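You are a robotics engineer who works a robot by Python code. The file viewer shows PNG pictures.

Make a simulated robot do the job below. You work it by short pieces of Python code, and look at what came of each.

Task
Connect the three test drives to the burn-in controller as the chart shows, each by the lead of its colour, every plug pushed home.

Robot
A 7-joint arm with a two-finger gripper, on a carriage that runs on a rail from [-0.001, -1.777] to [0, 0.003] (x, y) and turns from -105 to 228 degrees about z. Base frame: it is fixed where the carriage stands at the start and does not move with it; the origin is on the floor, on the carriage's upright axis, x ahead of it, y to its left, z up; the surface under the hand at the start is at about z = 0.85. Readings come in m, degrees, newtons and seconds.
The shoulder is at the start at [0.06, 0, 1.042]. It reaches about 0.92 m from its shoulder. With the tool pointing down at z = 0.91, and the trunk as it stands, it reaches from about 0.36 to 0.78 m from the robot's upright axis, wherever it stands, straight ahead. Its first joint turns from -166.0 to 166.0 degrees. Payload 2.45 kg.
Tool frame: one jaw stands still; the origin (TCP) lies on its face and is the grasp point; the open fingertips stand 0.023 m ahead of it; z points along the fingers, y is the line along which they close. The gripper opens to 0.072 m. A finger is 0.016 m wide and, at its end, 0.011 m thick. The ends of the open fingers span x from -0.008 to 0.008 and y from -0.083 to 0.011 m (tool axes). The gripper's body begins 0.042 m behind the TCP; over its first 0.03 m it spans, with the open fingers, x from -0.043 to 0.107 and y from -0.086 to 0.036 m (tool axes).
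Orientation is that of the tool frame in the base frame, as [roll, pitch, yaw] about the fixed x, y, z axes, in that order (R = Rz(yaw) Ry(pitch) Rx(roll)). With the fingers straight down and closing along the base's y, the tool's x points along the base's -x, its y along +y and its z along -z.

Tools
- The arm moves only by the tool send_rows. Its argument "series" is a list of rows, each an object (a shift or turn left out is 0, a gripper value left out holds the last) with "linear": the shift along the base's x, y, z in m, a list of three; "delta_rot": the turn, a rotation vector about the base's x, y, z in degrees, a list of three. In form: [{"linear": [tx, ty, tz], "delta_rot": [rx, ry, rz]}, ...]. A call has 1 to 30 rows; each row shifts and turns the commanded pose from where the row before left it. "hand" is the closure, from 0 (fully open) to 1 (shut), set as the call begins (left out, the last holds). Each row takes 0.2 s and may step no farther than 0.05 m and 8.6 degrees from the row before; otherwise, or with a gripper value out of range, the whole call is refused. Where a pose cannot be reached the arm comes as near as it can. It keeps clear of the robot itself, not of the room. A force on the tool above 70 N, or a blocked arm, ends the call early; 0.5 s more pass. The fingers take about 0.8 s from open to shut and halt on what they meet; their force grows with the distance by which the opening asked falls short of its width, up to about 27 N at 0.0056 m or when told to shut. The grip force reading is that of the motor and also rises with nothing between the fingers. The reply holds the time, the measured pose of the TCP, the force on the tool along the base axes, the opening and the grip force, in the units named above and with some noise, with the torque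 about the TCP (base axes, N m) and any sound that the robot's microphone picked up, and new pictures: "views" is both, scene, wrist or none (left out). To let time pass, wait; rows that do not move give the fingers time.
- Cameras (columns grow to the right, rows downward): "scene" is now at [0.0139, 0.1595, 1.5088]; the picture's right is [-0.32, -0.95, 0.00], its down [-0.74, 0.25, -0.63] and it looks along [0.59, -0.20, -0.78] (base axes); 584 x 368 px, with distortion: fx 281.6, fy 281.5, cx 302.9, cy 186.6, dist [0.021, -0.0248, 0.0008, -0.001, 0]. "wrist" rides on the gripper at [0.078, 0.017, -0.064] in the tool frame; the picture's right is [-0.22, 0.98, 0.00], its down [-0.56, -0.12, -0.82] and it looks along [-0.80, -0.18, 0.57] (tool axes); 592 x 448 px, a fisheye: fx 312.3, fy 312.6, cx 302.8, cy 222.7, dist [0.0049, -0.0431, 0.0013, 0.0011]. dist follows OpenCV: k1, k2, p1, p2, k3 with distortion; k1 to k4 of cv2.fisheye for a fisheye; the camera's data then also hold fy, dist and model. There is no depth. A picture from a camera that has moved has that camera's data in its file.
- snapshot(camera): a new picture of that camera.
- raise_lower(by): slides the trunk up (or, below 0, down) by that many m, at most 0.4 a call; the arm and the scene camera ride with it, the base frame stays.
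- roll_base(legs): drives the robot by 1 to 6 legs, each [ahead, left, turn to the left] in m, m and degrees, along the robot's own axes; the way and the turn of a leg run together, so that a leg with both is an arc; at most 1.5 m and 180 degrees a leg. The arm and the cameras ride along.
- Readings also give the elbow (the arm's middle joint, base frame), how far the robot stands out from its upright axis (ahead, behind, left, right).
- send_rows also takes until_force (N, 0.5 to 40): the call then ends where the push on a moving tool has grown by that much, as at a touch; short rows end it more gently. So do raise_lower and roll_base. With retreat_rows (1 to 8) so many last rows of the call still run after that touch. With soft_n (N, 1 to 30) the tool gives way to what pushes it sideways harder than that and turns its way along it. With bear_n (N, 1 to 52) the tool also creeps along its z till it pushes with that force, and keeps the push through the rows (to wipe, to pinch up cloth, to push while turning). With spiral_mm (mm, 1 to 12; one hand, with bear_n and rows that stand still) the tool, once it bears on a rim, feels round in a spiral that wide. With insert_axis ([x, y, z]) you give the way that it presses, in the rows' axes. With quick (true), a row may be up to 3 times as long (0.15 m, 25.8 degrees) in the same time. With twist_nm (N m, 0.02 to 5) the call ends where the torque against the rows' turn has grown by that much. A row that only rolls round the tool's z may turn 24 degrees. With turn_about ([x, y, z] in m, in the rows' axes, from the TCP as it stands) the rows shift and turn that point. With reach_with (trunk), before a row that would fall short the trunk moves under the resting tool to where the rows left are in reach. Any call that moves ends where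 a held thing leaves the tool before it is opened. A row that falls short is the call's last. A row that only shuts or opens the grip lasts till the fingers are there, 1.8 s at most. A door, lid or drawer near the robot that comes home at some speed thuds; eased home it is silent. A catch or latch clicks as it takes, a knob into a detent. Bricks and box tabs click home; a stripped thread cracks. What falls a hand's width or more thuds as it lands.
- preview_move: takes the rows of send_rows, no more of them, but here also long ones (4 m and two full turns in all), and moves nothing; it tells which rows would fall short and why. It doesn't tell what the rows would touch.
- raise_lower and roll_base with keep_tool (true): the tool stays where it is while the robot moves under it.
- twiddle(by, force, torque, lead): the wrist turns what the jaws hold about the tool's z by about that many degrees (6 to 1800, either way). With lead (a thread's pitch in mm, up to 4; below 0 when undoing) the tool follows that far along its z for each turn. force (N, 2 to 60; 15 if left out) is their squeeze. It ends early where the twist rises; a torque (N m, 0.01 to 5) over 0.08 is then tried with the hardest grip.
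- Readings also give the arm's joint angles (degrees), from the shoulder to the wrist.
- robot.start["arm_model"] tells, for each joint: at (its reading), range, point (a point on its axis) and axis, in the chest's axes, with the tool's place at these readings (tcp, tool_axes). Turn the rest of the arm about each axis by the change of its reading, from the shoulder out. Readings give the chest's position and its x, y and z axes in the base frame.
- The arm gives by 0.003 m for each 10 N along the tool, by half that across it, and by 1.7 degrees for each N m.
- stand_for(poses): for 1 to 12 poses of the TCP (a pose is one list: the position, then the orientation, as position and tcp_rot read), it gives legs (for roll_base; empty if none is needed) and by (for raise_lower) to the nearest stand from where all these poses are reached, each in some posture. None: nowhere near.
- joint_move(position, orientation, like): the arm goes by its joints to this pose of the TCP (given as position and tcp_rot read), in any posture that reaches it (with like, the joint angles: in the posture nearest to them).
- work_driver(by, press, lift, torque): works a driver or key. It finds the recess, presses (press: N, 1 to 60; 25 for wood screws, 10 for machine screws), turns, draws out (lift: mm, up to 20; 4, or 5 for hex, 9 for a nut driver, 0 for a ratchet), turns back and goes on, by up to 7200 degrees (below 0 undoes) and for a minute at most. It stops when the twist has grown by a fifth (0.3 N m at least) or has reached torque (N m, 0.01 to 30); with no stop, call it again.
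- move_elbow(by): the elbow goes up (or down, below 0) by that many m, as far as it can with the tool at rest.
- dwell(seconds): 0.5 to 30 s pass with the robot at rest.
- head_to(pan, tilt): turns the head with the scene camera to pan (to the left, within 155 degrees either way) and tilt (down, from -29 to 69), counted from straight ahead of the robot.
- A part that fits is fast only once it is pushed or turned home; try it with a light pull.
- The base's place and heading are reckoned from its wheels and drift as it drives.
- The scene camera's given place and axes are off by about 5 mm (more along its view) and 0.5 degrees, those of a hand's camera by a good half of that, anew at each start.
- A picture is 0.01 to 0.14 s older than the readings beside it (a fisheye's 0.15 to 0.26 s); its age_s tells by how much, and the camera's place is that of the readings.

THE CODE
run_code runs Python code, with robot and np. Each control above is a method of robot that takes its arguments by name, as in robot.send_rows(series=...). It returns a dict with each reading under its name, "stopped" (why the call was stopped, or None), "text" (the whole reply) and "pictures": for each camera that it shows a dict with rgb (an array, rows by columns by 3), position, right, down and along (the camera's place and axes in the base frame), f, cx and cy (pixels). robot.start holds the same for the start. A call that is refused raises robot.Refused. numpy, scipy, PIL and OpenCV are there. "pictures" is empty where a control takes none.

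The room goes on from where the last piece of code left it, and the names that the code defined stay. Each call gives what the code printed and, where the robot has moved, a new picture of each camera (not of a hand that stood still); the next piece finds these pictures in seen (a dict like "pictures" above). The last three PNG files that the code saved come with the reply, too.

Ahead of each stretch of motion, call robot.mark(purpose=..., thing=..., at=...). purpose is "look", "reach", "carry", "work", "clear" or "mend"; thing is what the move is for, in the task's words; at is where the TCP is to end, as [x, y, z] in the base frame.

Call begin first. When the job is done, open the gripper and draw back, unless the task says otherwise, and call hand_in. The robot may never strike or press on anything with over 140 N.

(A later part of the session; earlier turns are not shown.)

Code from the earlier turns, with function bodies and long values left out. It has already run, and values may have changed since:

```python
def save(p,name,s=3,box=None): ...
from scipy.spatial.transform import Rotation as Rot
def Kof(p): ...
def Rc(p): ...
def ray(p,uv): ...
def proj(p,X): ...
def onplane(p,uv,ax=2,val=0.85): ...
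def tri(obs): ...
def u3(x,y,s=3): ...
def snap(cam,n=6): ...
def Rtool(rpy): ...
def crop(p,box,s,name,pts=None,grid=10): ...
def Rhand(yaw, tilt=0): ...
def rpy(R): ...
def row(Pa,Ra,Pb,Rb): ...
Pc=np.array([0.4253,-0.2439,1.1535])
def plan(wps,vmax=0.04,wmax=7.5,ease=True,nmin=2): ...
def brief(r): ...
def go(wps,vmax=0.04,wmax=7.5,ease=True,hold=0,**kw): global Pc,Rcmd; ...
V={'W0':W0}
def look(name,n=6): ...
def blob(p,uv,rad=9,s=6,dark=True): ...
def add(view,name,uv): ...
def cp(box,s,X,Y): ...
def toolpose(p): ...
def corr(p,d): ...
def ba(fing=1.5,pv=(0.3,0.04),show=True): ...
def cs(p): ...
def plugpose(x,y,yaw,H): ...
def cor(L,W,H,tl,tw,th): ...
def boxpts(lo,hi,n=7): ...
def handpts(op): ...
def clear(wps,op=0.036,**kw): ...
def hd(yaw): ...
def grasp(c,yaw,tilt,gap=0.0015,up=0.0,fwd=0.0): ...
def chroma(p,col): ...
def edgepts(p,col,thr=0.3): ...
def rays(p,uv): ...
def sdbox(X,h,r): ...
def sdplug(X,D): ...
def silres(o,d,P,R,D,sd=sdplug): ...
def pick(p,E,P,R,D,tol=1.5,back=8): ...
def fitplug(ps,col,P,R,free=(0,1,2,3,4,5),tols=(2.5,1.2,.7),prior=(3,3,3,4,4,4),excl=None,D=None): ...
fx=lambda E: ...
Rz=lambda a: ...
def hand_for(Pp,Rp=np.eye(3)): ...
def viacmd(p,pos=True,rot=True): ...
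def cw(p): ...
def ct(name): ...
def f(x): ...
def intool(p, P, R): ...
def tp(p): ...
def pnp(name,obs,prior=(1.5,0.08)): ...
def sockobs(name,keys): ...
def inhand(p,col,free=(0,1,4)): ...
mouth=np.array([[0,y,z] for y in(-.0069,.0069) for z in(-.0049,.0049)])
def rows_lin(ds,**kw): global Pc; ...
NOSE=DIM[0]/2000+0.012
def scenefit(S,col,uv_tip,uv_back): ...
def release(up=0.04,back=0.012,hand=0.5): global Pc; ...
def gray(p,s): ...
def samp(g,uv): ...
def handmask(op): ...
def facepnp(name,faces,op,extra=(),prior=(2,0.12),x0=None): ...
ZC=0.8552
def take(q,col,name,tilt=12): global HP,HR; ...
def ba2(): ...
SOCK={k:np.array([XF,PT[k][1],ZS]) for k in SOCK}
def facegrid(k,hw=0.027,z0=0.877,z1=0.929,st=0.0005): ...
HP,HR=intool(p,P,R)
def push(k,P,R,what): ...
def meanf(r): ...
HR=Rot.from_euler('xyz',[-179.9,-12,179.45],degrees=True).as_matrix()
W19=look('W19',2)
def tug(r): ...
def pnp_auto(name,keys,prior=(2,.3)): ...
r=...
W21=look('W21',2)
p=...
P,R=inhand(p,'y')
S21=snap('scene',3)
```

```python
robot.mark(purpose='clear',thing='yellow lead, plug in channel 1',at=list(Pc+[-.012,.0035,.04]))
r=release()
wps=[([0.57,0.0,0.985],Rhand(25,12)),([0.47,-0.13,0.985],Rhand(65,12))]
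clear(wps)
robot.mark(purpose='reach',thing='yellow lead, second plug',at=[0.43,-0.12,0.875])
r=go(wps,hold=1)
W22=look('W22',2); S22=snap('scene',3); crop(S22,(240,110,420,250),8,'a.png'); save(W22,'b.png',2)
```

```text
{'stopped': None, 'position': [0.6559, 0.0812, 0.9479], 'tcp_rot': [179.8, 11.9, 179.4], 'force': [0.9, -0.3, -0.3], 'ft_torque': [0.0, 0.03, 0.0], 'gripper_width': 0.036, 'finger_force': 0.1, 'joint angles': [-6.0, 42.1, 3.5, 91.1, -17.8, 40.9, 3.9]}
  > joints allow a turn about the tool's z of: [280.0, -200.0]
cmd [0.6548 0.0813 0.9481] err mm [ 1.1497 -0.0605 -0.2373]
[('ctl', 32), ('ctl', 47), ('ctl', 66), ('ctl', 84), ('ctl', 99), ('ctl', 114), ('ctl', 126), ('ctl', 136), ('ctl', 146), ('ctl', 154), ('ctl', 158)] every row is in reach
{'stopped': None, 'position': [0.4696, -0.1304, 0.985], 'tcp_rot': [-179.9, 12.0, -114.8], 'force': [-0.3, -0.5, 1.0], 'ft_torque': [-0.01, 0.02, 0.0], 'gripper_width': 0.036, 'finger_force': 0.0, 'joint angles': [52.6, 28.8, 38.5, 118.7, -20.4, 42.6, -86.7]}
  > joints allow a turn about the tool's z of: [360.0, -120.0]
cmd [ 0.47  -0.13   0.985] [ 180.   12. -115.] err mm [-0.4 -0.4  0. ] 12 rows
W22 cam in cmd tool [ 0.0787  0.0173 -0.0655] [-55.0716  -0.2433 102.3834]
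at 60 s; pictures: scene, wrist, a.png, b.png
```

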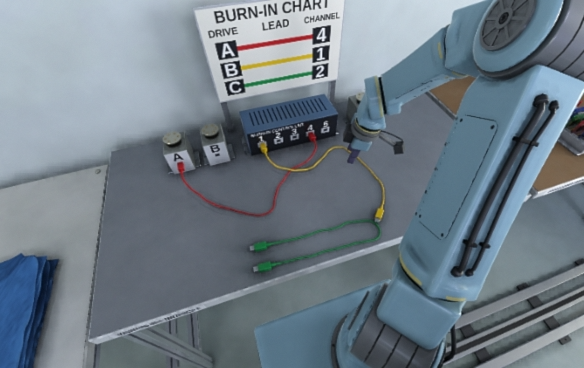

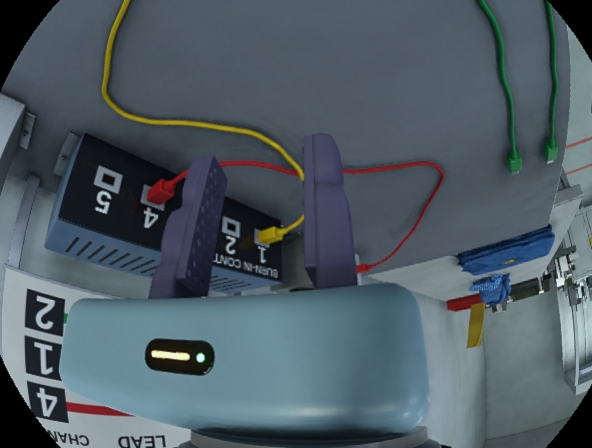

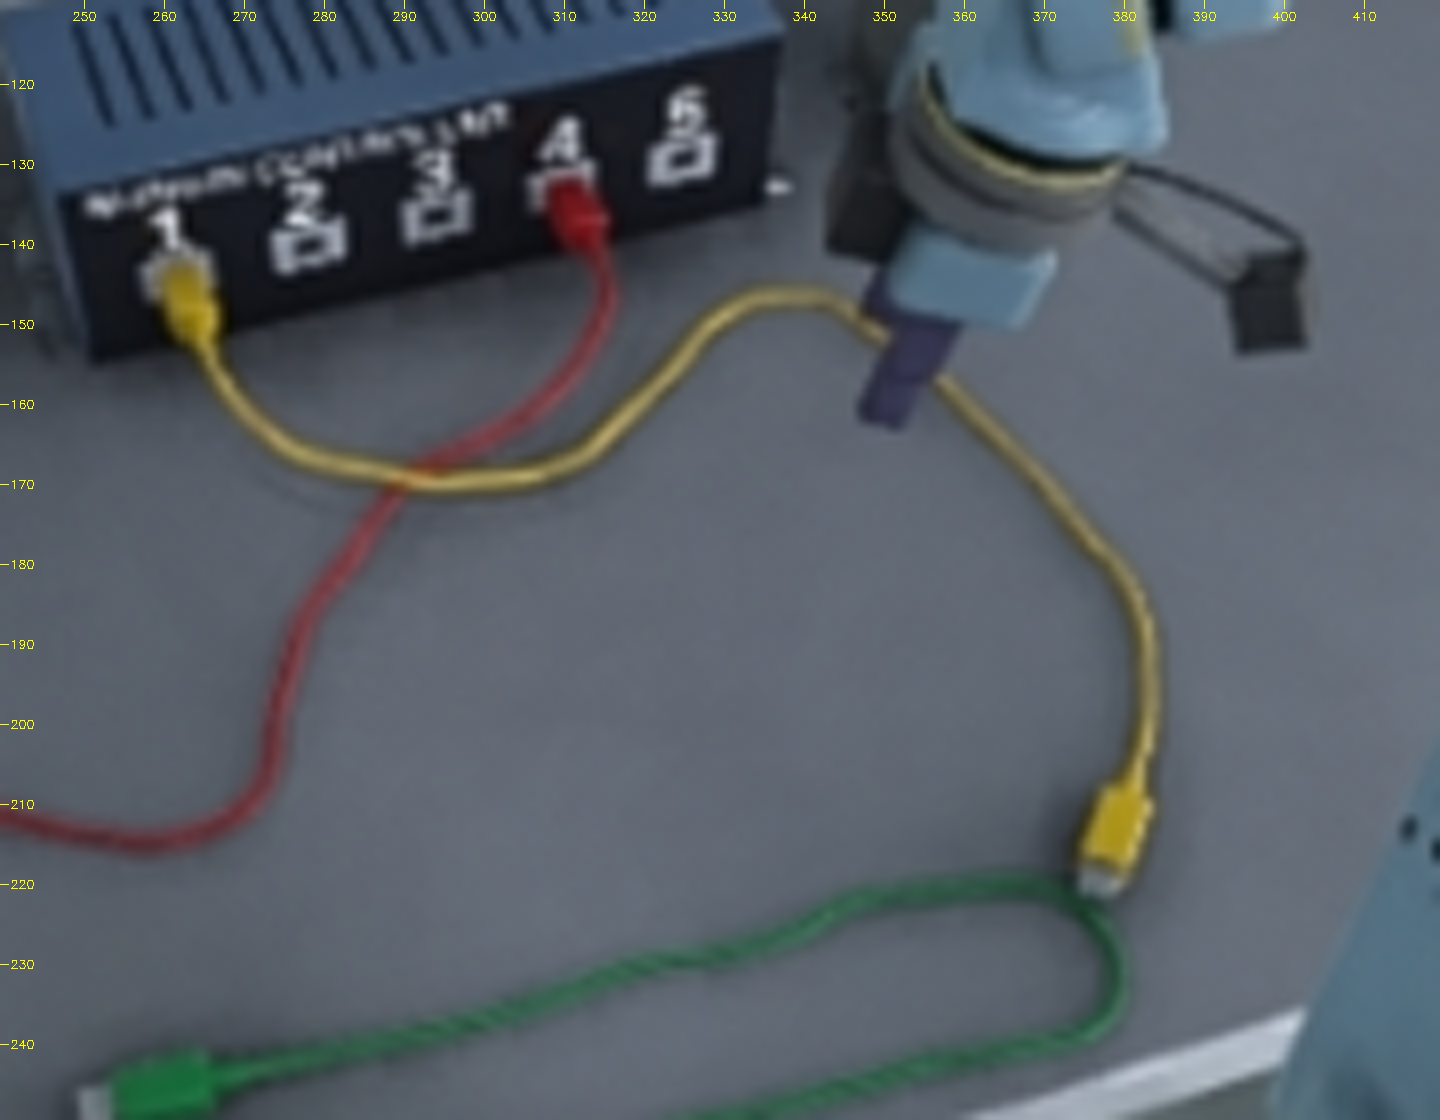

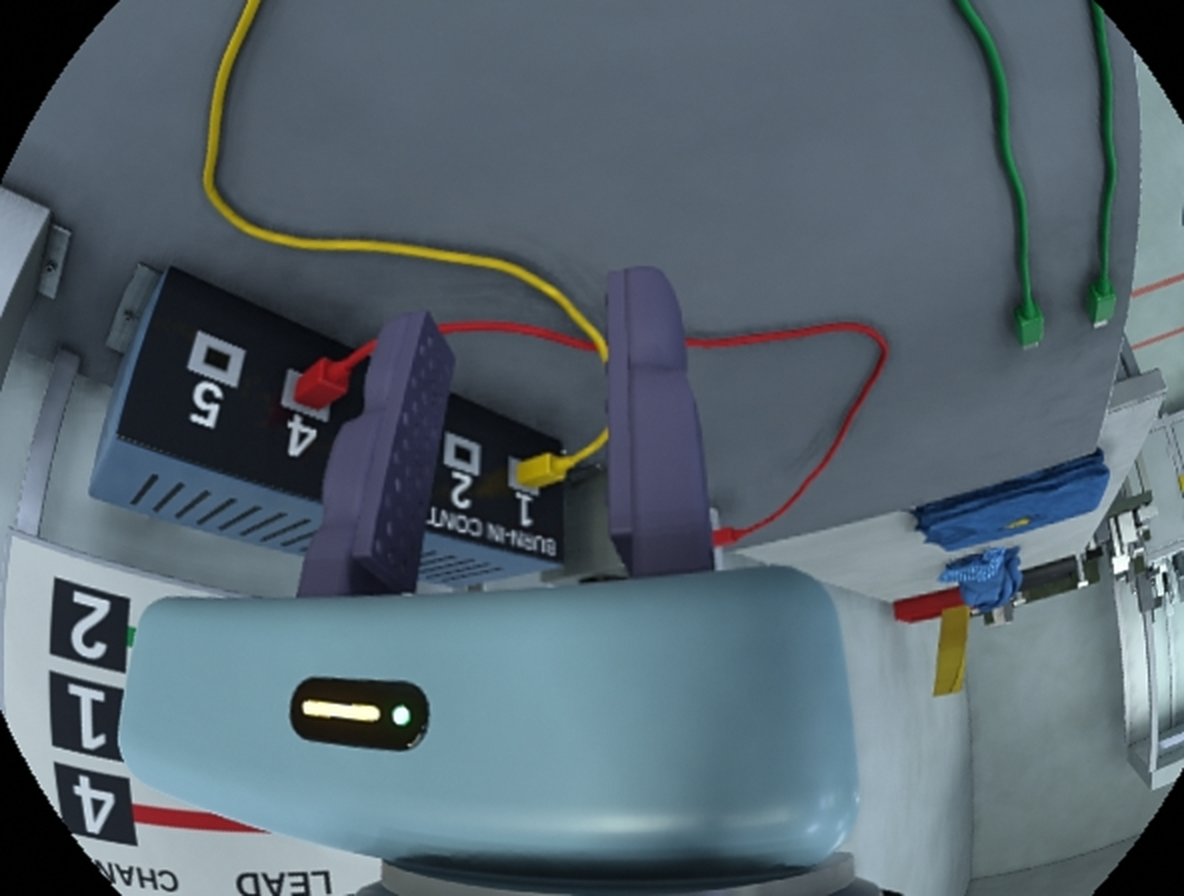

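```python
q=scenefit(S22,'y',(377.6,217.7),(380.7,208.3))
pg=grasp(q,q[2],12,gap=0.006,up=0.034)
wps=[(pg[0]*[1,1,0]+[0.03,0.0,0.96],Rhand(q[2]-22,12)),pg]
clear(wps); clear(wps+[grasp(q,q[2],12)])
print(onplane(cs(S22),(379.5,230),2,.852),onplane(cs(S22),(372,221),2,.852))
crop(S22,(355,195,400,240),22,'a.png')
```

```text
fit d [-3.13 -0.19 -1.19] sd [0.21 0.12 0.55] rms 0.606 30
scene [ 0.3537 -0.1764  0.8552] 135.93247504712306 first [ 0.3512 -0.1744  0.8552] 137.12370113378088
[('ctl', 163), ('ctl', 173), ('ctl', 186), ('ctl', 197), ('ctl', 205), ('ctl', 210), ('ctl', 215), ('ctl', 221), ('ctl', 228), ('ctl', 236), ('ctl', 242), ('ctl', 245)] every row is in reach
[('ctl', 163), ('ctl', 173), ('ctl', 186), ('ctl', 198), ('ctl', 205), ('ctl', 210), ('ctl', 216), ('ctl', 222), ('ctl', 229), ('ctl', 238), ('ctl', 245), ('ctl', 241), ('ctl', 237)] every row is in reach
[ 0.3047 -0.151   0.852 ] [ 0.336  -0.1452  0.852 ]
at 60 s; pictures: scene, wrist, a.png
```

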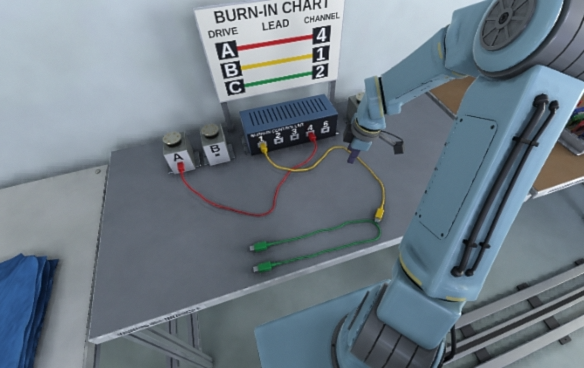

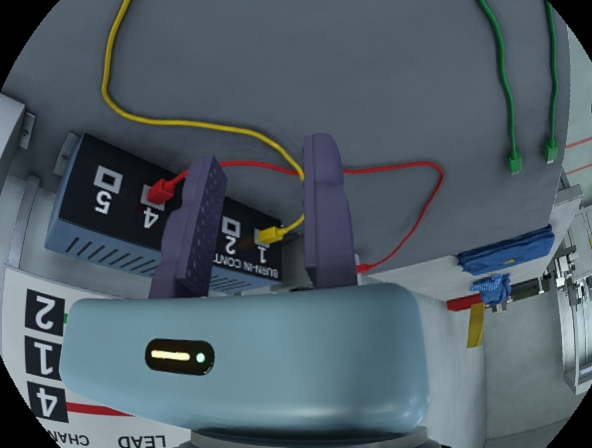

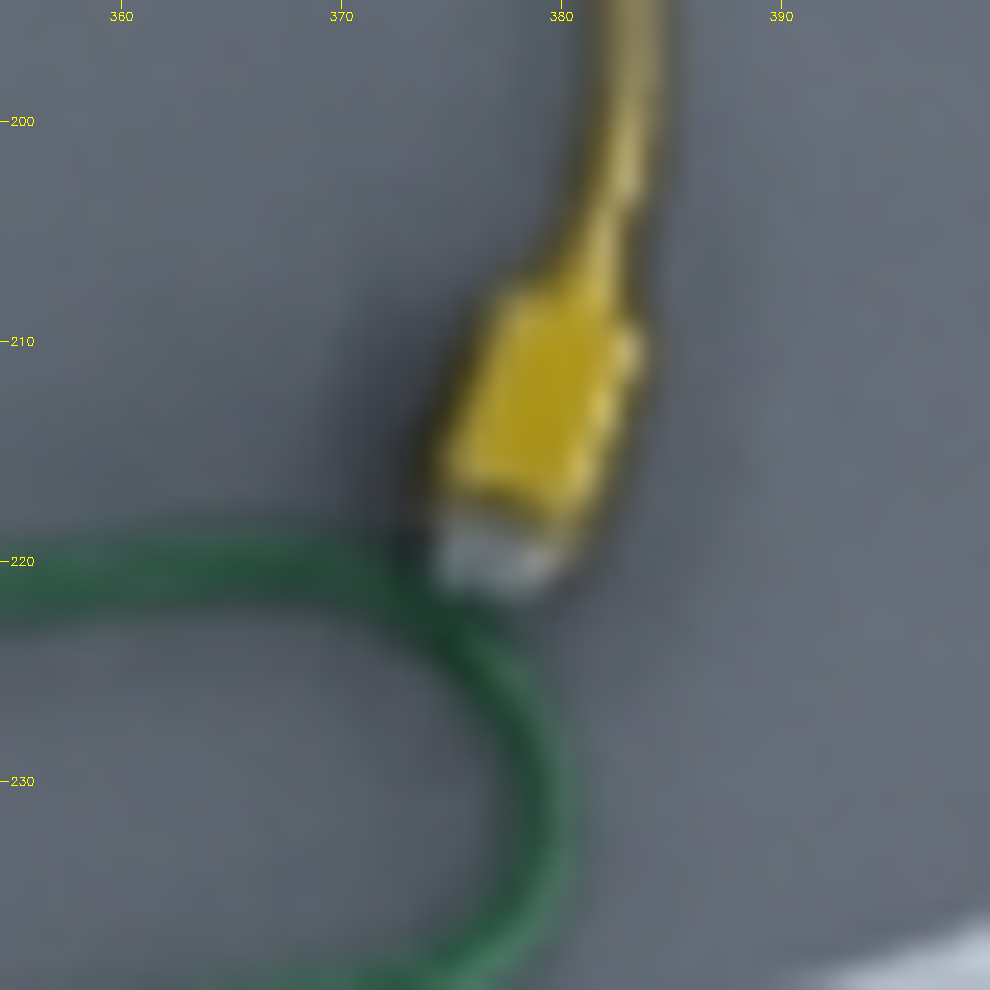

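```python
q=(q[0],q[1]+0.002,q[2]); pg=grasp(q,q[2],12,gap=0.006,up=0.034)
wps=[(pg[0]*[1,1,0]+[0.03,0.0,0.955],Rhand(q[2]-22,12)),pg]
robot.mark(purpose='reach',thing='yellow lead, second plug',at=list(grasp(q,q[2],12)[0]))
r=go(wps,hold=2)
W23=look('W23',2)
P,R,e=fitplug(cw(W23),'y',np.array([q[0],q[1],ZC]),Rz(q[2]),free=(0,1,2,5),excl=fx,tols=(6,3,1.2,.7),prior=(6,4,3,4,4,4)); print(P,rpy(R),(tp(cw(W23))[0]-Pc)*1000)
P2,R2,e=fitplug(cw(W23),'y',P,R,excl=fx,prior=(6,4,3,6,6,4)); print(P2,rpy(R2))
crop(W23,(200,30,400,190),6,'a.png',e)
```

```text
{'stopped': None, 'position': [0.3471, -0.1877, 0.9105], 'tcp_rot': [-179.9, 12.0, -44.2], 'force': [-0.1, 0.6, -0.4], 'ft_torque': [0.0, 0.03, 0.02], 'gripper_width': 0.036, 'finger_force': 0.0, 'joint angles': [69.2, 37.5, 44.5, 130.4, -48.0, 45.7, -144.5]}
  > mean force: [-0.13, -0.12, -0.31]
  > joints allow a turn about the tool's z of: [360.0, -40.0]
cmd [ 0.3465 -0.1877  0.9087] [180.      12.     -44.0675] err mm [0.5777 0.0156 1.8393] 14 rows
W23 cam in cmd tool [ 0.0792  0.0182 -0.0646] [-55.0795  -0.1619 102.6279]
fit d [6.37 0.06 0.87 0.62] sd [0.25 0.08 0.23 0.19] rms 0.124 167
[ 0.349  -0.1701  0.8561] [  0.       0.     136.5543] [ 0.4246 -0.4378  0.8362]
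fit d [-0.75  0.27  0.83 -0.95  1.6  -0.46] sd [0.44 0.16 0.47 0.74 0.79 0.28] rms 0.109 168
[ 0.3494 -0.1708  0.8569] [ -0.9566   1.5982 136.0798]
at 63 s; pictures: scene, wrist, a.png
```

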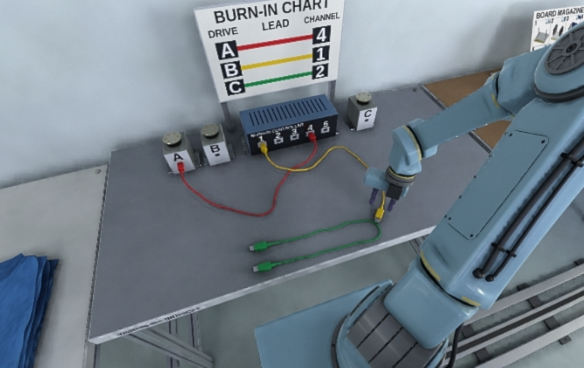

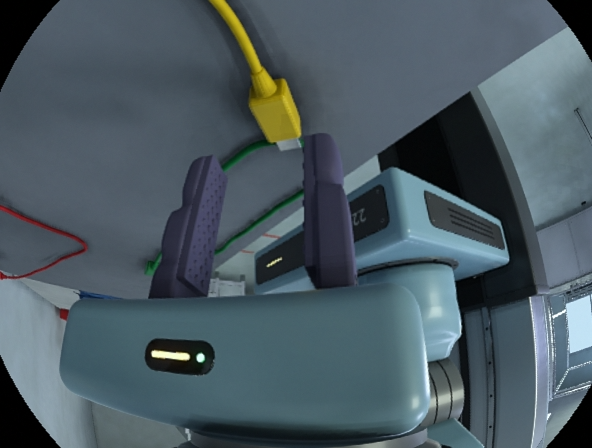

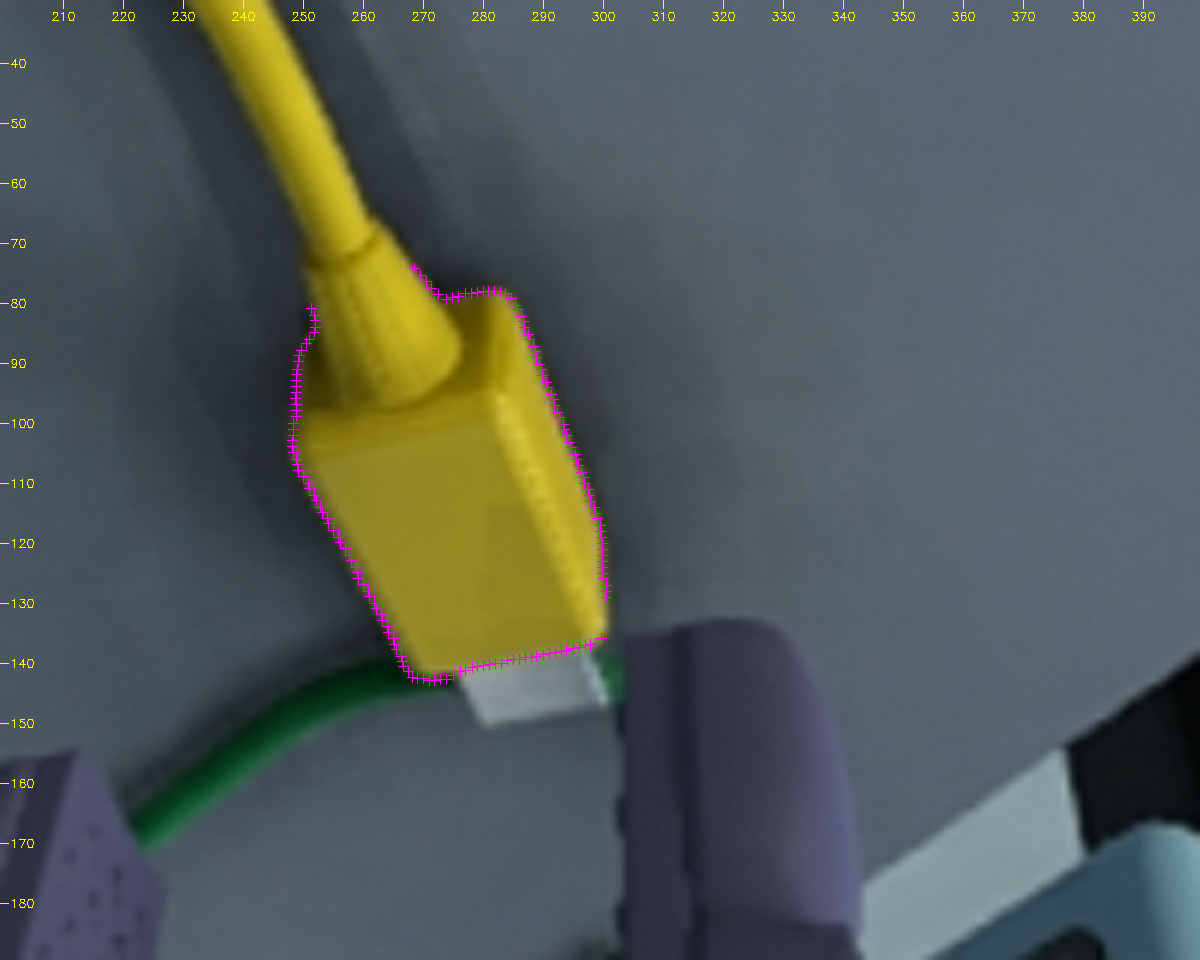

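```python
take((0.3487,-0.1698,136.3),'y','W24')
p=cw(V['W24']); TP,TRr=tp(p); P,R,e=fitplug(p,'y',TP+TRr@HP,TRr@HR,free=(0,1,2,4,5),excl=fx,prior=(3,1.5,1,2,2,1)); print([a if a.ndim==1 else rpy(a) for a in intool(p,P,R)])
```

```text
{'stopped': None, 'position': [0.3462, -0.1804, 0.8743], 'tcp_rot': [-179.8, 12.0, -43.7], 'force': [-0.2, 0.6, 0.9], 'ft_torque': [-0.02, -0.01, 0.01], 'gripper_width': 0.036, 'finger_force': 0.1, 'joint angles': [64.9, 41.2, 39.7, 131.7, -51.8, 39.8, -138.1]}
  > joints allow a turn about the tool's z of: [360.0, -50.0]
cmd [ 0.3455 -0.1806  0.8747] [180.   12.  -43.7] err mm [ 0.7107  0.1637 -0.3607] 5 rows
{'stopped': None, 'position': [0.3462, -0.1804, 0.8742], 'tcp_rot': [-179.8, 12.0, -43.7], 'force': [0.1, -0.2, 0.2], 'ft_torque': [0.05, -0.05, 0.01], 'gripper_width': 0.016, 'finger_force': 27.1, 'joint angles': [64.9, 41.2, 39.7, 131.7, -51.8, 39.8, -138.1]}
  > mean force: [0.21, 0.08, 0.15]
  > joints allow a turn about the tool's z of: [360.0, -50.0]
W24 cam in cmd tool [ 0.0774  0.0185 -0.0653] [-55.0443  -0.1774 102.4665]
fit d [ 0.8  -0.18  0.22  0.15] sd [0.28 0.12 0.2  0.3 ] rms 0.129 119
in hand [-0.0018 -0.0087  0.0201] [-179.9676  -12.      179.8441]
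fit d [ 0.03 -0.01 -0.02 -0.06  0.03] sd [0.48 0.19 0.36 0.57 0.3 ] rms 0.128 120
[array([-0.0018, -0.0087,  0.0201]), array([-179.9621,  -11.9425,  179.8177])]
at 65 s; pictures: scene, wrist, a.png
```

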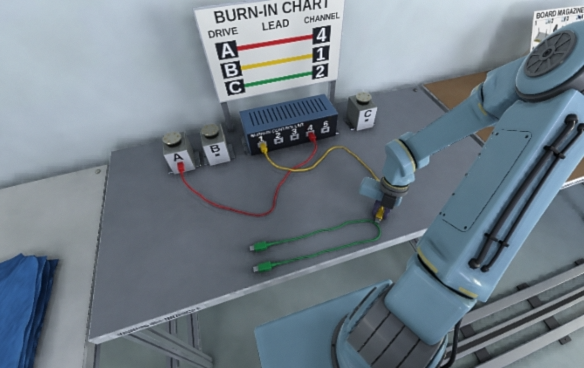

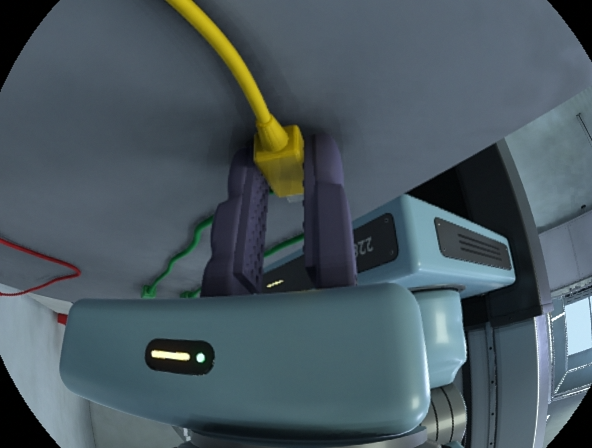

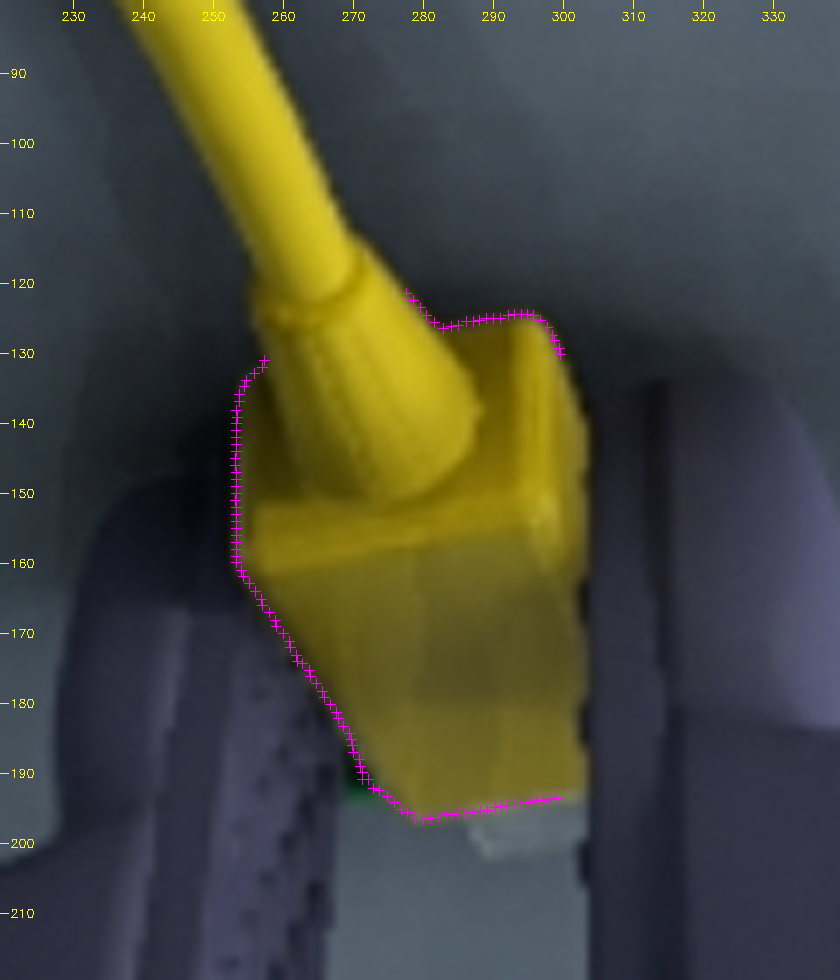

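```python
HR=Rot.from_euler('xyz',[-179.9,-12,179.55],degrees=True).as_matrix()
pre=hand_for(SOCK['sB']+[-NOSE-0.007,0,0])
wps=[([0.352,-0.178,0.915],Rhand(132,12)),([0.42,-0.03,0.95],Rhand(88,12)),([0.53,0.175,0.94],Rhand(32,12)),(pre[0]+[-.03,0,.004],Rhand(3,12)),pre]
clear(wps,op=0.017,vmax=0.03)
robot.mark(purpose='carry',thing='yellow lead, plug to drive B',at=list(hand_for(SOCK['sB']+[-NOSE,0,0])[0]))
r=go(wps,vmax=0.03,hold=2)
W25=look('W25',2); print({k:proj(cw(W25),SOCK[k]) for k in SOCK})
save(W25,'a.png',2)
```

```text
[('ctl', 241), ('ctl', 241), ('ctl', 231), ('ctl', 220), ('ctl', 211), ('ctl', 204), ('ctl', 198), ('ctl', 192), ('ctl', 179), ('ctl', 166), ('ctl', 155), ('ctl', 144), ('ctl', 133), ('ctl', 123), ('ctl', 112), ('ctl', 101), ('ctl', 90), ('ctl', 79), ('ctl', 66), ('ctl', 49), ('B', 33), ('B', 26)] every row is in reach
{'stopped': None, 'position': [0.65, 0.2205, 0.9096], 'tcp_rot': [-179.9, 11.9, 179.7], 'force': [0.0, -0.2, -0.1], 'ft_torque': [-0.03, 0.02, 0.0], 'gripper_width': 0.016, 'finger_force': 26.9, 'joint angles': [-25.7, 49.3, -6.7, 83.9, -9.9, 41.9, 10.5]}
  > mean force: [0.21, 0.01, -0.17]
  > joints allow a turn about the tool's z of: [230.0, -210.0]
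cmd [0.6498 0.2218 0.9085] [-179.9934   12.0004  179.5612] err mm [ 0.2123 -1.2853  1.0553] 24 rows
W25 cam in cmd tool [ 0.0788  0.0156 -0.0654] [-54.8726  -0.1076 102.2829]
{'s1': array([100.9727, 231.7874]), 's2': array([ 60.9312, 239.3693]), 's3': array([ 33.5821, 244.8699]), 's4': array([ 14.3517, 248.938 ]), 's5': array([  0.3728, 252.0243]), 'sA': array([516.0533, 172.4188]), 'sB': array([308.4534, 198.2666]), 'sC': array([-23.4216, 257.6033])}
at 70 s; pictures: scene, wrist, a.png
```

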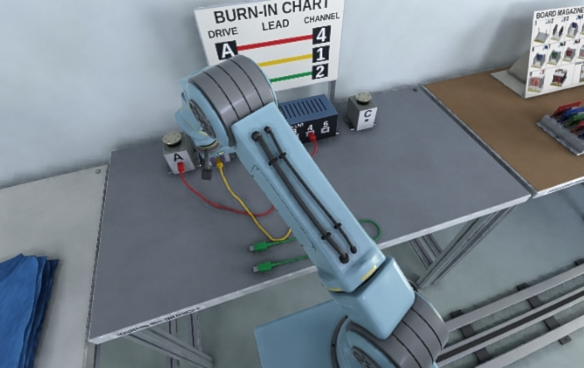

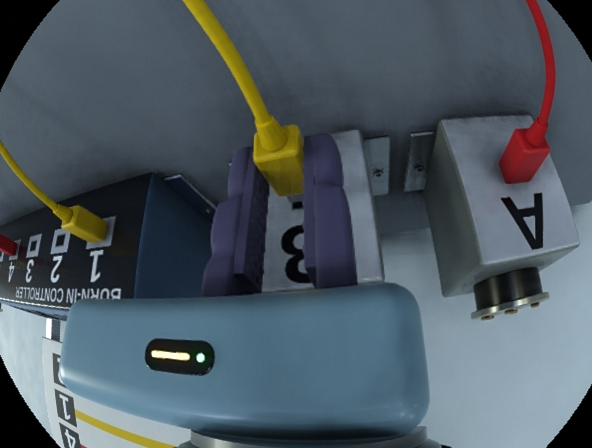

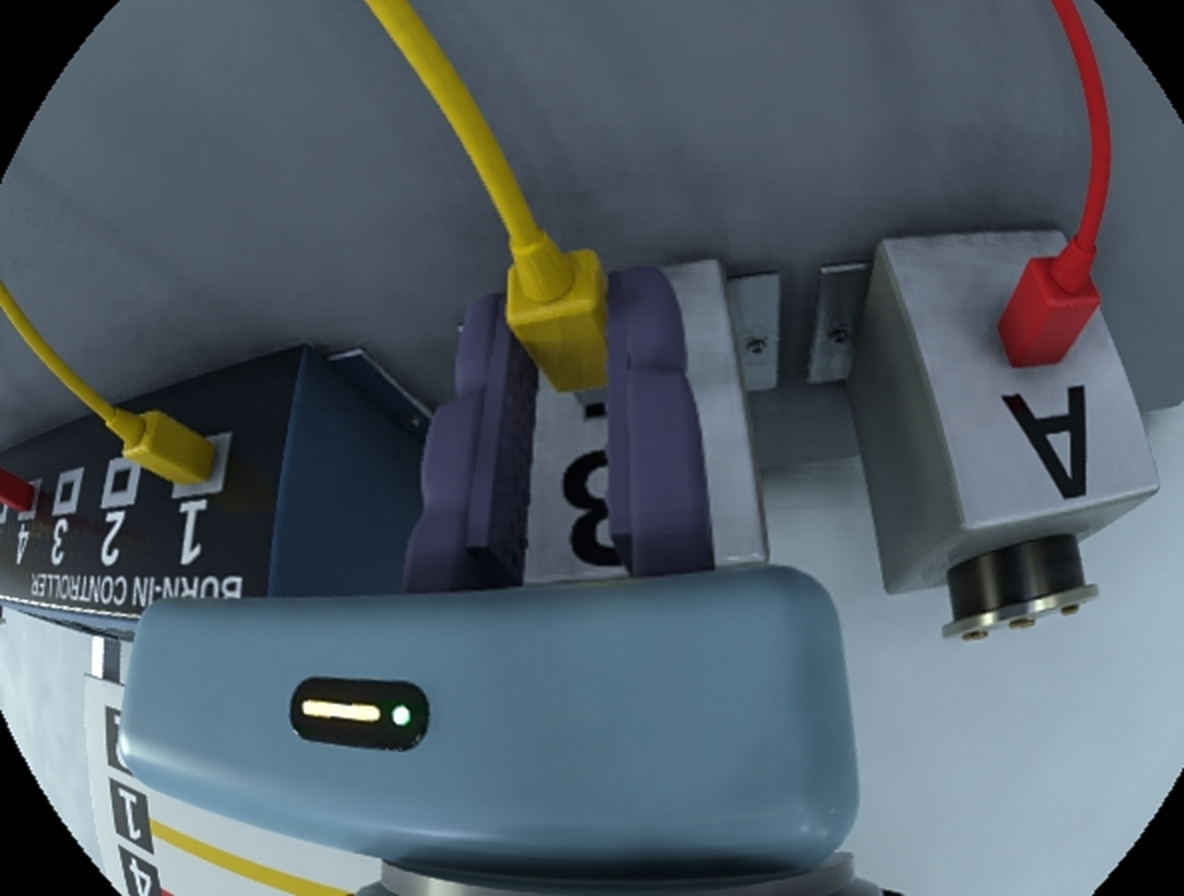

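```python
ex=[(SOCK['s3'],blob(W25,(33,245),6)),(SOCK['s2'],blob(W25,(60,240),8))]; print(ex)
p=facepnp('W25',[(facegrid('sA',z0=0.901),'W12',.036),(facegrid('sB'),'W14',.017)],.017,extra=ex[:1],prior=(1.5,.12))
P,R=inhand(p,'y'); print('socket',SOCK['sB'],'true-cmd',(tp(p)[0]-Pc)*1000)
P3,R3=inhand(p,'y',free=(0,1,2,4,5))
crop(W25,(230,120,400,300),7,'a.png',proj(p,SOCK['sB']+mouth))
```

```text
[(array([ 0.6898, -0.0378,  0.8893]), array([ 32.9082, 245.3416])), (array([0.6898, 0.0164, 0.8893]), array([ 59.9956, 239.8968]))]
facepnp [ 1.81 -0.08 -0.17  0.01 -0.05 -0.  ] sd [0.12 0.23 0.07 0.09 0.04 0.03] cost 183.5 [6154, 2410]
fit d [-0.22 -0.01  1.17] sd [0.08 0.04 0.31] rms 0.12 115
plug [0.6551 0.2127 0.8907] [-0.2421  1.2779  0.1401] tip [0.6823 0.2128 0.8901]
socket [0.6898 0.2131 0.8893] true-cmd [-0.2916 -0.2452  1.3968]
fit d [-0.26  0.14  0.07  0.98  1.03] sd [0.44 0.17 0.33 0.51 0.3 ] rms 0.072 116
plug [0.6551 0.2129 0.8908] [-0.2313  1.0895  1.1703] tip [0.6822 0.2134 0.8903]
at 70 s; pictures: a.png
```

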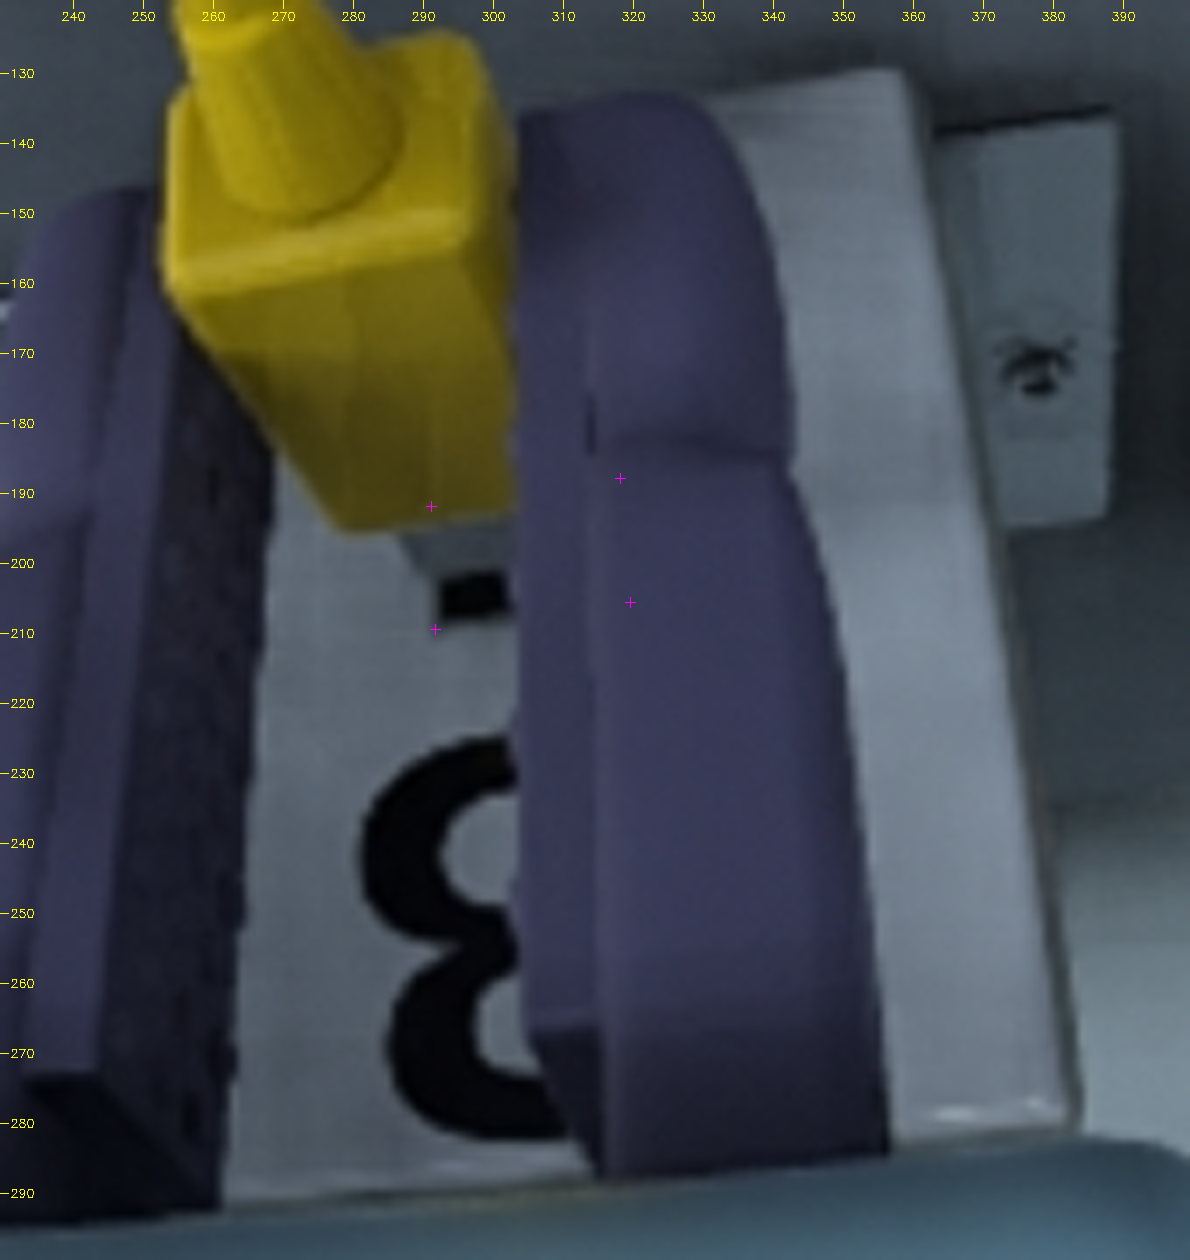

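```python
r=push('sB',(P+P3)/2,Rot.from_matrix([R,R3]).mean().as_matrix(),'yellow lead, plug into drive B')
if 'snap' in r['text'] and not r['stopped']: r=tug(r)
W26=look('W26',2)
p=facepnp('W26',[(facegrid('sA',z0=0.901),'W12',.036),(facegrid('sB'),'W14',.017)],.017,prior=(1.5,.12))
P,R=inhand(p,'y'); print('plug - socket',(P-SOCK['sB'])*1000)
S26=snap('scene',4); crop(S26,(225,190,335,285),13,'a.png')
```

```text
{'stopped': None, 'position': [0.6702, 0.2202, 0.9084], 'tcp_rot': [179.9, 11.5, 179.2], 'force': [-14.1, -2.4, 1.1], 'ft_torque': [-0.03, 0.18, -0.16], 'gripper_width': 0.016, 'finger_force': 26.7, 'joint angles': [-24.7, 52.1, -6.5, 77.8, -10.7, 46.1, 9.0]}
  > joints allow a turn about the tool's z of: [220.0, -210.0]
  > heard: snap
cmd [0.6746 0.2217 0.9078] err mm [-4.3984 -1.5221  0.5526]
{'stopped': None, 'position': [0.6699, 0.22, 0.9081], 'tcp_rot': [180.0, 12.2, 179.6], 'force': [3.8, -1.2, -0.9], 'ft_torque': [-0.02, -0.01, 0.02], 'gripper_width': 0.016, 'finger_force': 27.2, 'joint angles': [-24.8, 51.6, -6.6, 79.0, -10.4, 44.4, 9.4]}
  > mean force: [4.64, -1.03, -0.93]
  > joints allow a turn about the tool's z of: [220.0, -210.0]
cmd [0.6683 0.2217 0.9078] err mm [ 1.6289 -1.7221  0.2526]
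W26 cam in cmd tool [ 0.0765  0.0159 -0.0637] [-55.2552   0.1633 102.6672]
facepnp [ 1.93 -0.85 -1.17  0.04 -0.08 -0.18] sd [0.2  0.17 0.12 0.08 0.08 0.02] cost 160.6 [6084, 1778]
fit d [-0.17  0.04  1.1 ] sd [0.08 0.04 0.29] rms 0.076 118
plug [0.6754 0.213  0.8891] [-0.1499  0.8383 -0.1463] tip [0.7025 0.2129 0.8887]
plug - socket [-14.4221  -0.0636  -0.2082]
at 74 s; pictures: scene, wrist, a.png
```

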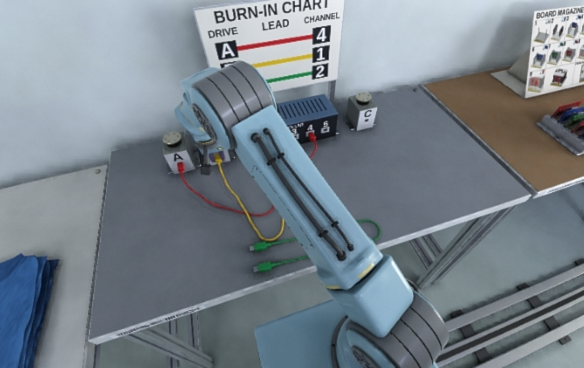

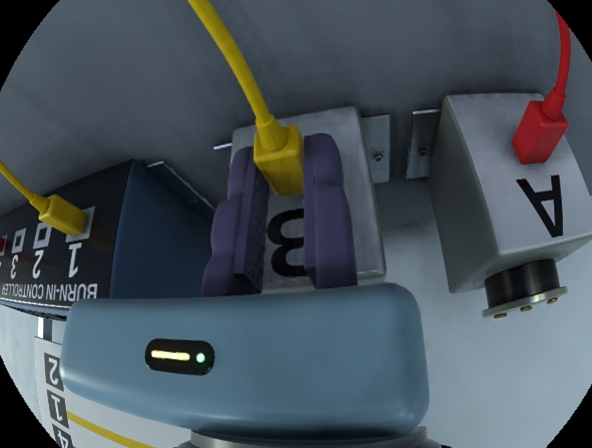

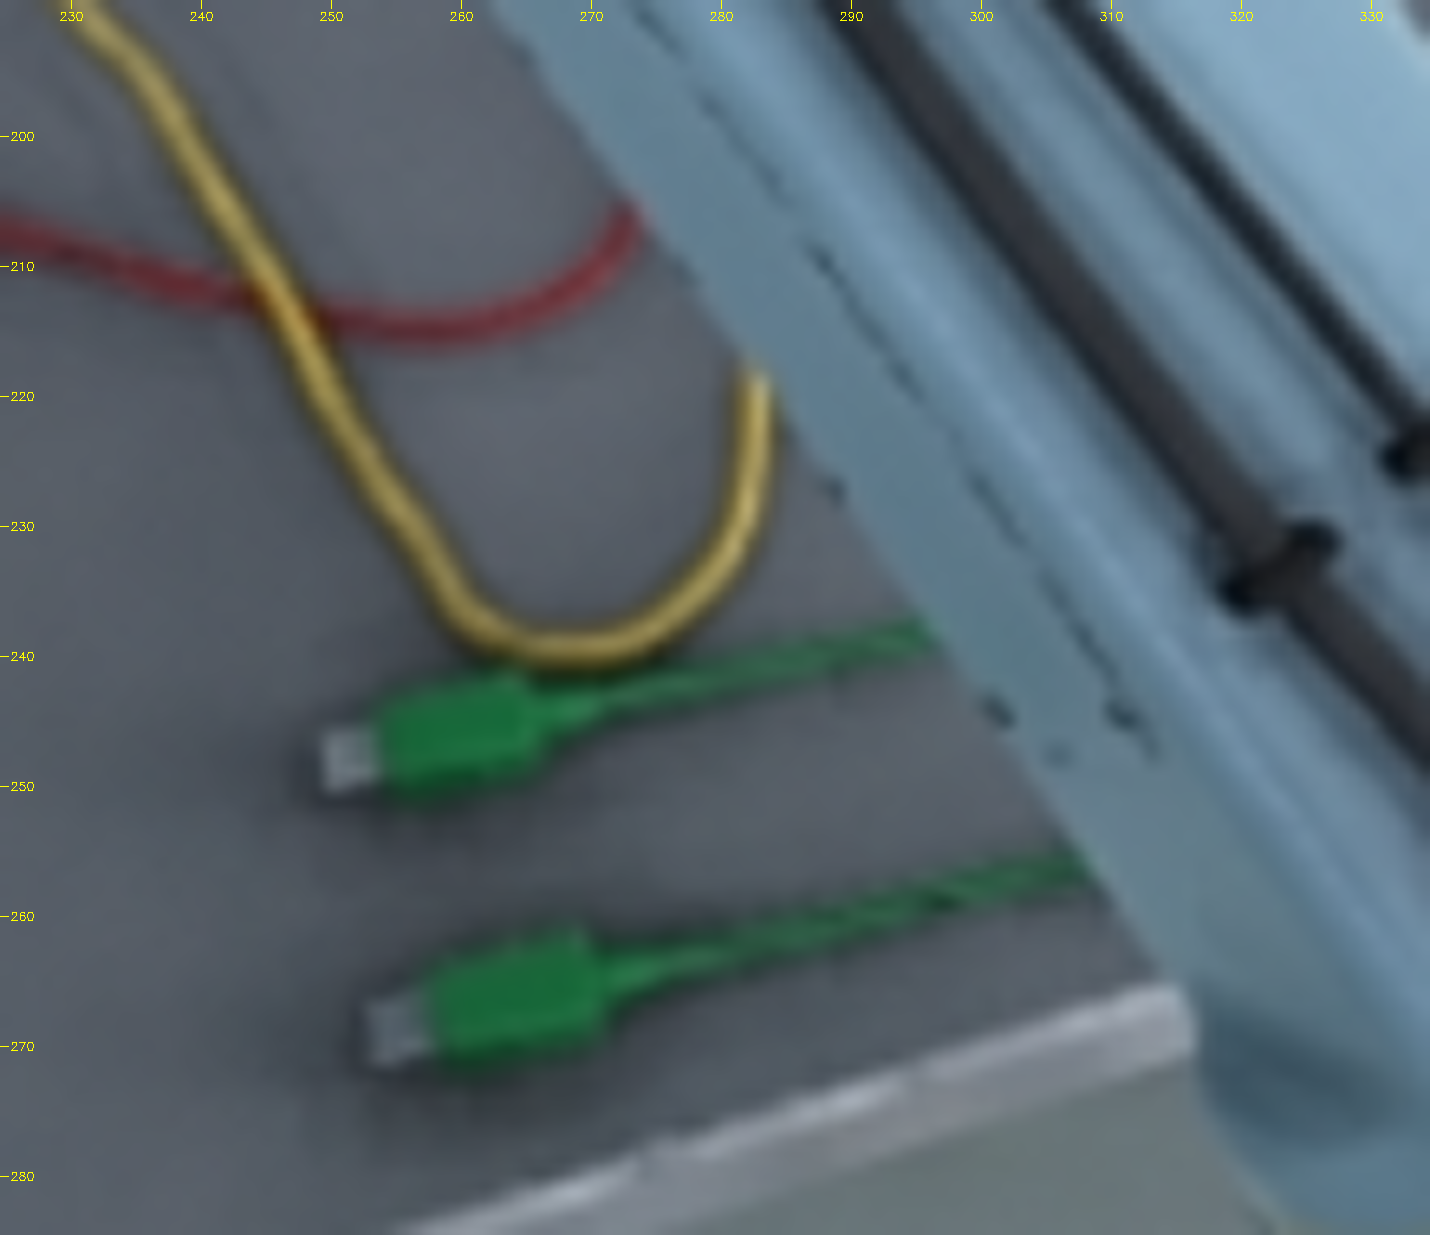

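```python
g1=scenefit(S26,'g',(253.5,247),(265.8,244.5)); g2=scenefit(S26,'g',(257.5,268),(270.8,265))
for uv in [(249,219),(255,229),(260,236.5),(264,238.7),(268,239.3),(275,237.5),(281,231.5)]: print(onplane(cs(S26),uv,2,.851))
q=g1; pg=grasp(q,q[2],12,gap=0.005,up=0.034,fwd=0.002)
Psave=Pc.copy(); Pc=Pc+[-.012,.0035,.04]
wps=[([0.56,0.20,0.965],Rhand(25,12)),(pg[0]*[1,1,0]+[0.03,0.0,0.95],Rhand(q[2]-10,12)),pg]
clear(wps+[grasp(q,q[2],12)]); Pc=Psave
```

```text
fit d [-1.27  1.1   4.28] sd [0.17 0.1  0.74] rms 0.61 39
scene [0.361  0.1587 0.8552] 87.94994567002124 first [0.3622 0.1598 0.8552] 83.67084923581648
fit d [-0.36  0.21  1.15] sd [0.16 0.1  0.6 ] rms 0.5 42
scene [0.3047 0.1619 0.8552] 85.51392215338674 first [0.305  0.1622 0.8552] 84.36374015979631
[0.4523 0.1689 0.851 ]
[0.4163 0.1603 0.851 ]
[0.39   0.1529 0.851 ]
[0.3804 0.1446 0.851 ]
[0.3753 0.1352 0.851 ]
[0.3743 0.1166 0.851 ]
[0.3863 0.0969 0.851 ]
[('B', 31), ('B', 49), ('B', 72), ('B', 93), ('ctl', 108), ('ctl', 122), ('ctl', 138), ('ctl', 156), ('ctl', 176), ('B', 197), ('B', 217), ('B', 238), ('B', 255), ('B', 255), ('B', 252)] every row is in reach
at 74 s; pictures: scene, wrist
```

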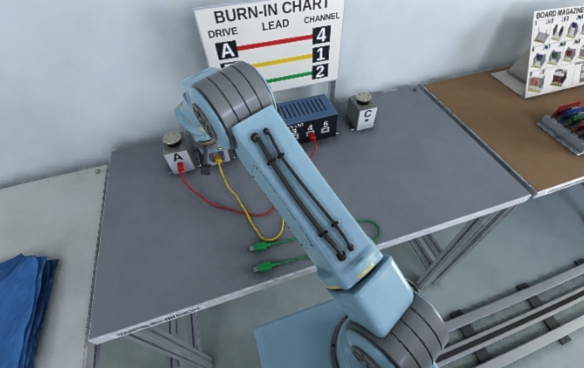

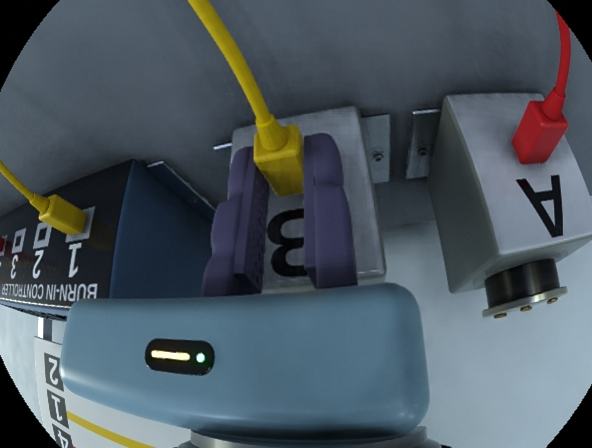

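```python
robot.mark(purpose='clear',thing='yellow lead, plug in drive B',at=list(Pc+[-.012,.0035,.04]))
r=release(hand=0.65)
q=(g1[0],g1[1],86.5); pg=grasp(q,q[2],12,gap=0.004,up=0.032,fwd=0.002)
wps=[([0.56,0.20,0.965],Rhand(25,12)),(pg[0]*[1,1,0]+[0.03,0.0,0.95],Rhand(q[2]-10,12)),pg]
robot.mark(purpose='reach',thing='green lead, first plug',at=list(grasp(q,q[2],12)[0]))
r=go(wps,hold=2)
W27=look('W27',2)
P,R,e=fitplug(cw(W27),'g',np.array([q[0],q[1],ZC]),Rz(q[2]),free=(0,1,2,5),excl=fx,tols=(6,3,1.2,.7),prior=(6,4,3,4,4,4)); print(P,rpy(R),(tp(cw(W27))[0]-Pc)*1000)
crop(W27,(170,10,440,190),5,'a.png',e)
```

```text
{'stopped': None, 'position': [0.6568, 0.2251, 0.9484], 'tcp_rot': [180.0, 12.2, 179.6], 'force': [-0.3, -0.3, 0.1], 'ft_torque': [0.0, -0.01, 0.0], 'gripper_width': 0.0249, 'finger_force': 0.0, 'joint angles': [-26.1, 46.9, -7.1, 81.0, -11.4, 47.7, 9.1]}
  > joints allow a turn about the tool's z of: [250.0, -210.0]
cmd [0.6563 0.2252 0.9478] err mm [ 0.5289 -0.1221  0.5526]
{'stopped': None, 'position': [0.3485, 0.156, 0.908], 'tcp_rot': [180.0, 12.3, -93.4], 'force': [0.3, 0.0, 0.4], 'ft_torque': [0.01, 0.01, 0.01], 'gripper_width': 0.0249, 'finger_force': 0.1, 'joint angles': [0.9, 27.7, 27.9, 143.2, -17.1, 7.5, -49.7]}
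  > mean force: [0.13, -0.14, -0.34]
  > joints allow a turn about the tool's z of: [330.0, -170.0]
cmd [0.3484 0.1573 0.9067] [-180.    12.   -93.5] err mm [ 0.144  -1.347   1.3393] 16 rows
W27 cam in cmd tool [ 0.0794  0.0171 -0.0647] [-55.2896   0.0588 102.538 ]
fit d [ 1.98 -1.23  0.68  1.06] sd [0.22 0.07 0.21 0.17] rms 0.097 180
[0.3623 0.1606 0.8559] [ 0.     0.    87.563] [ 0.6808 -0.5677  1.1895]
at 80 s; pictures: scene, wrist, a.png
```

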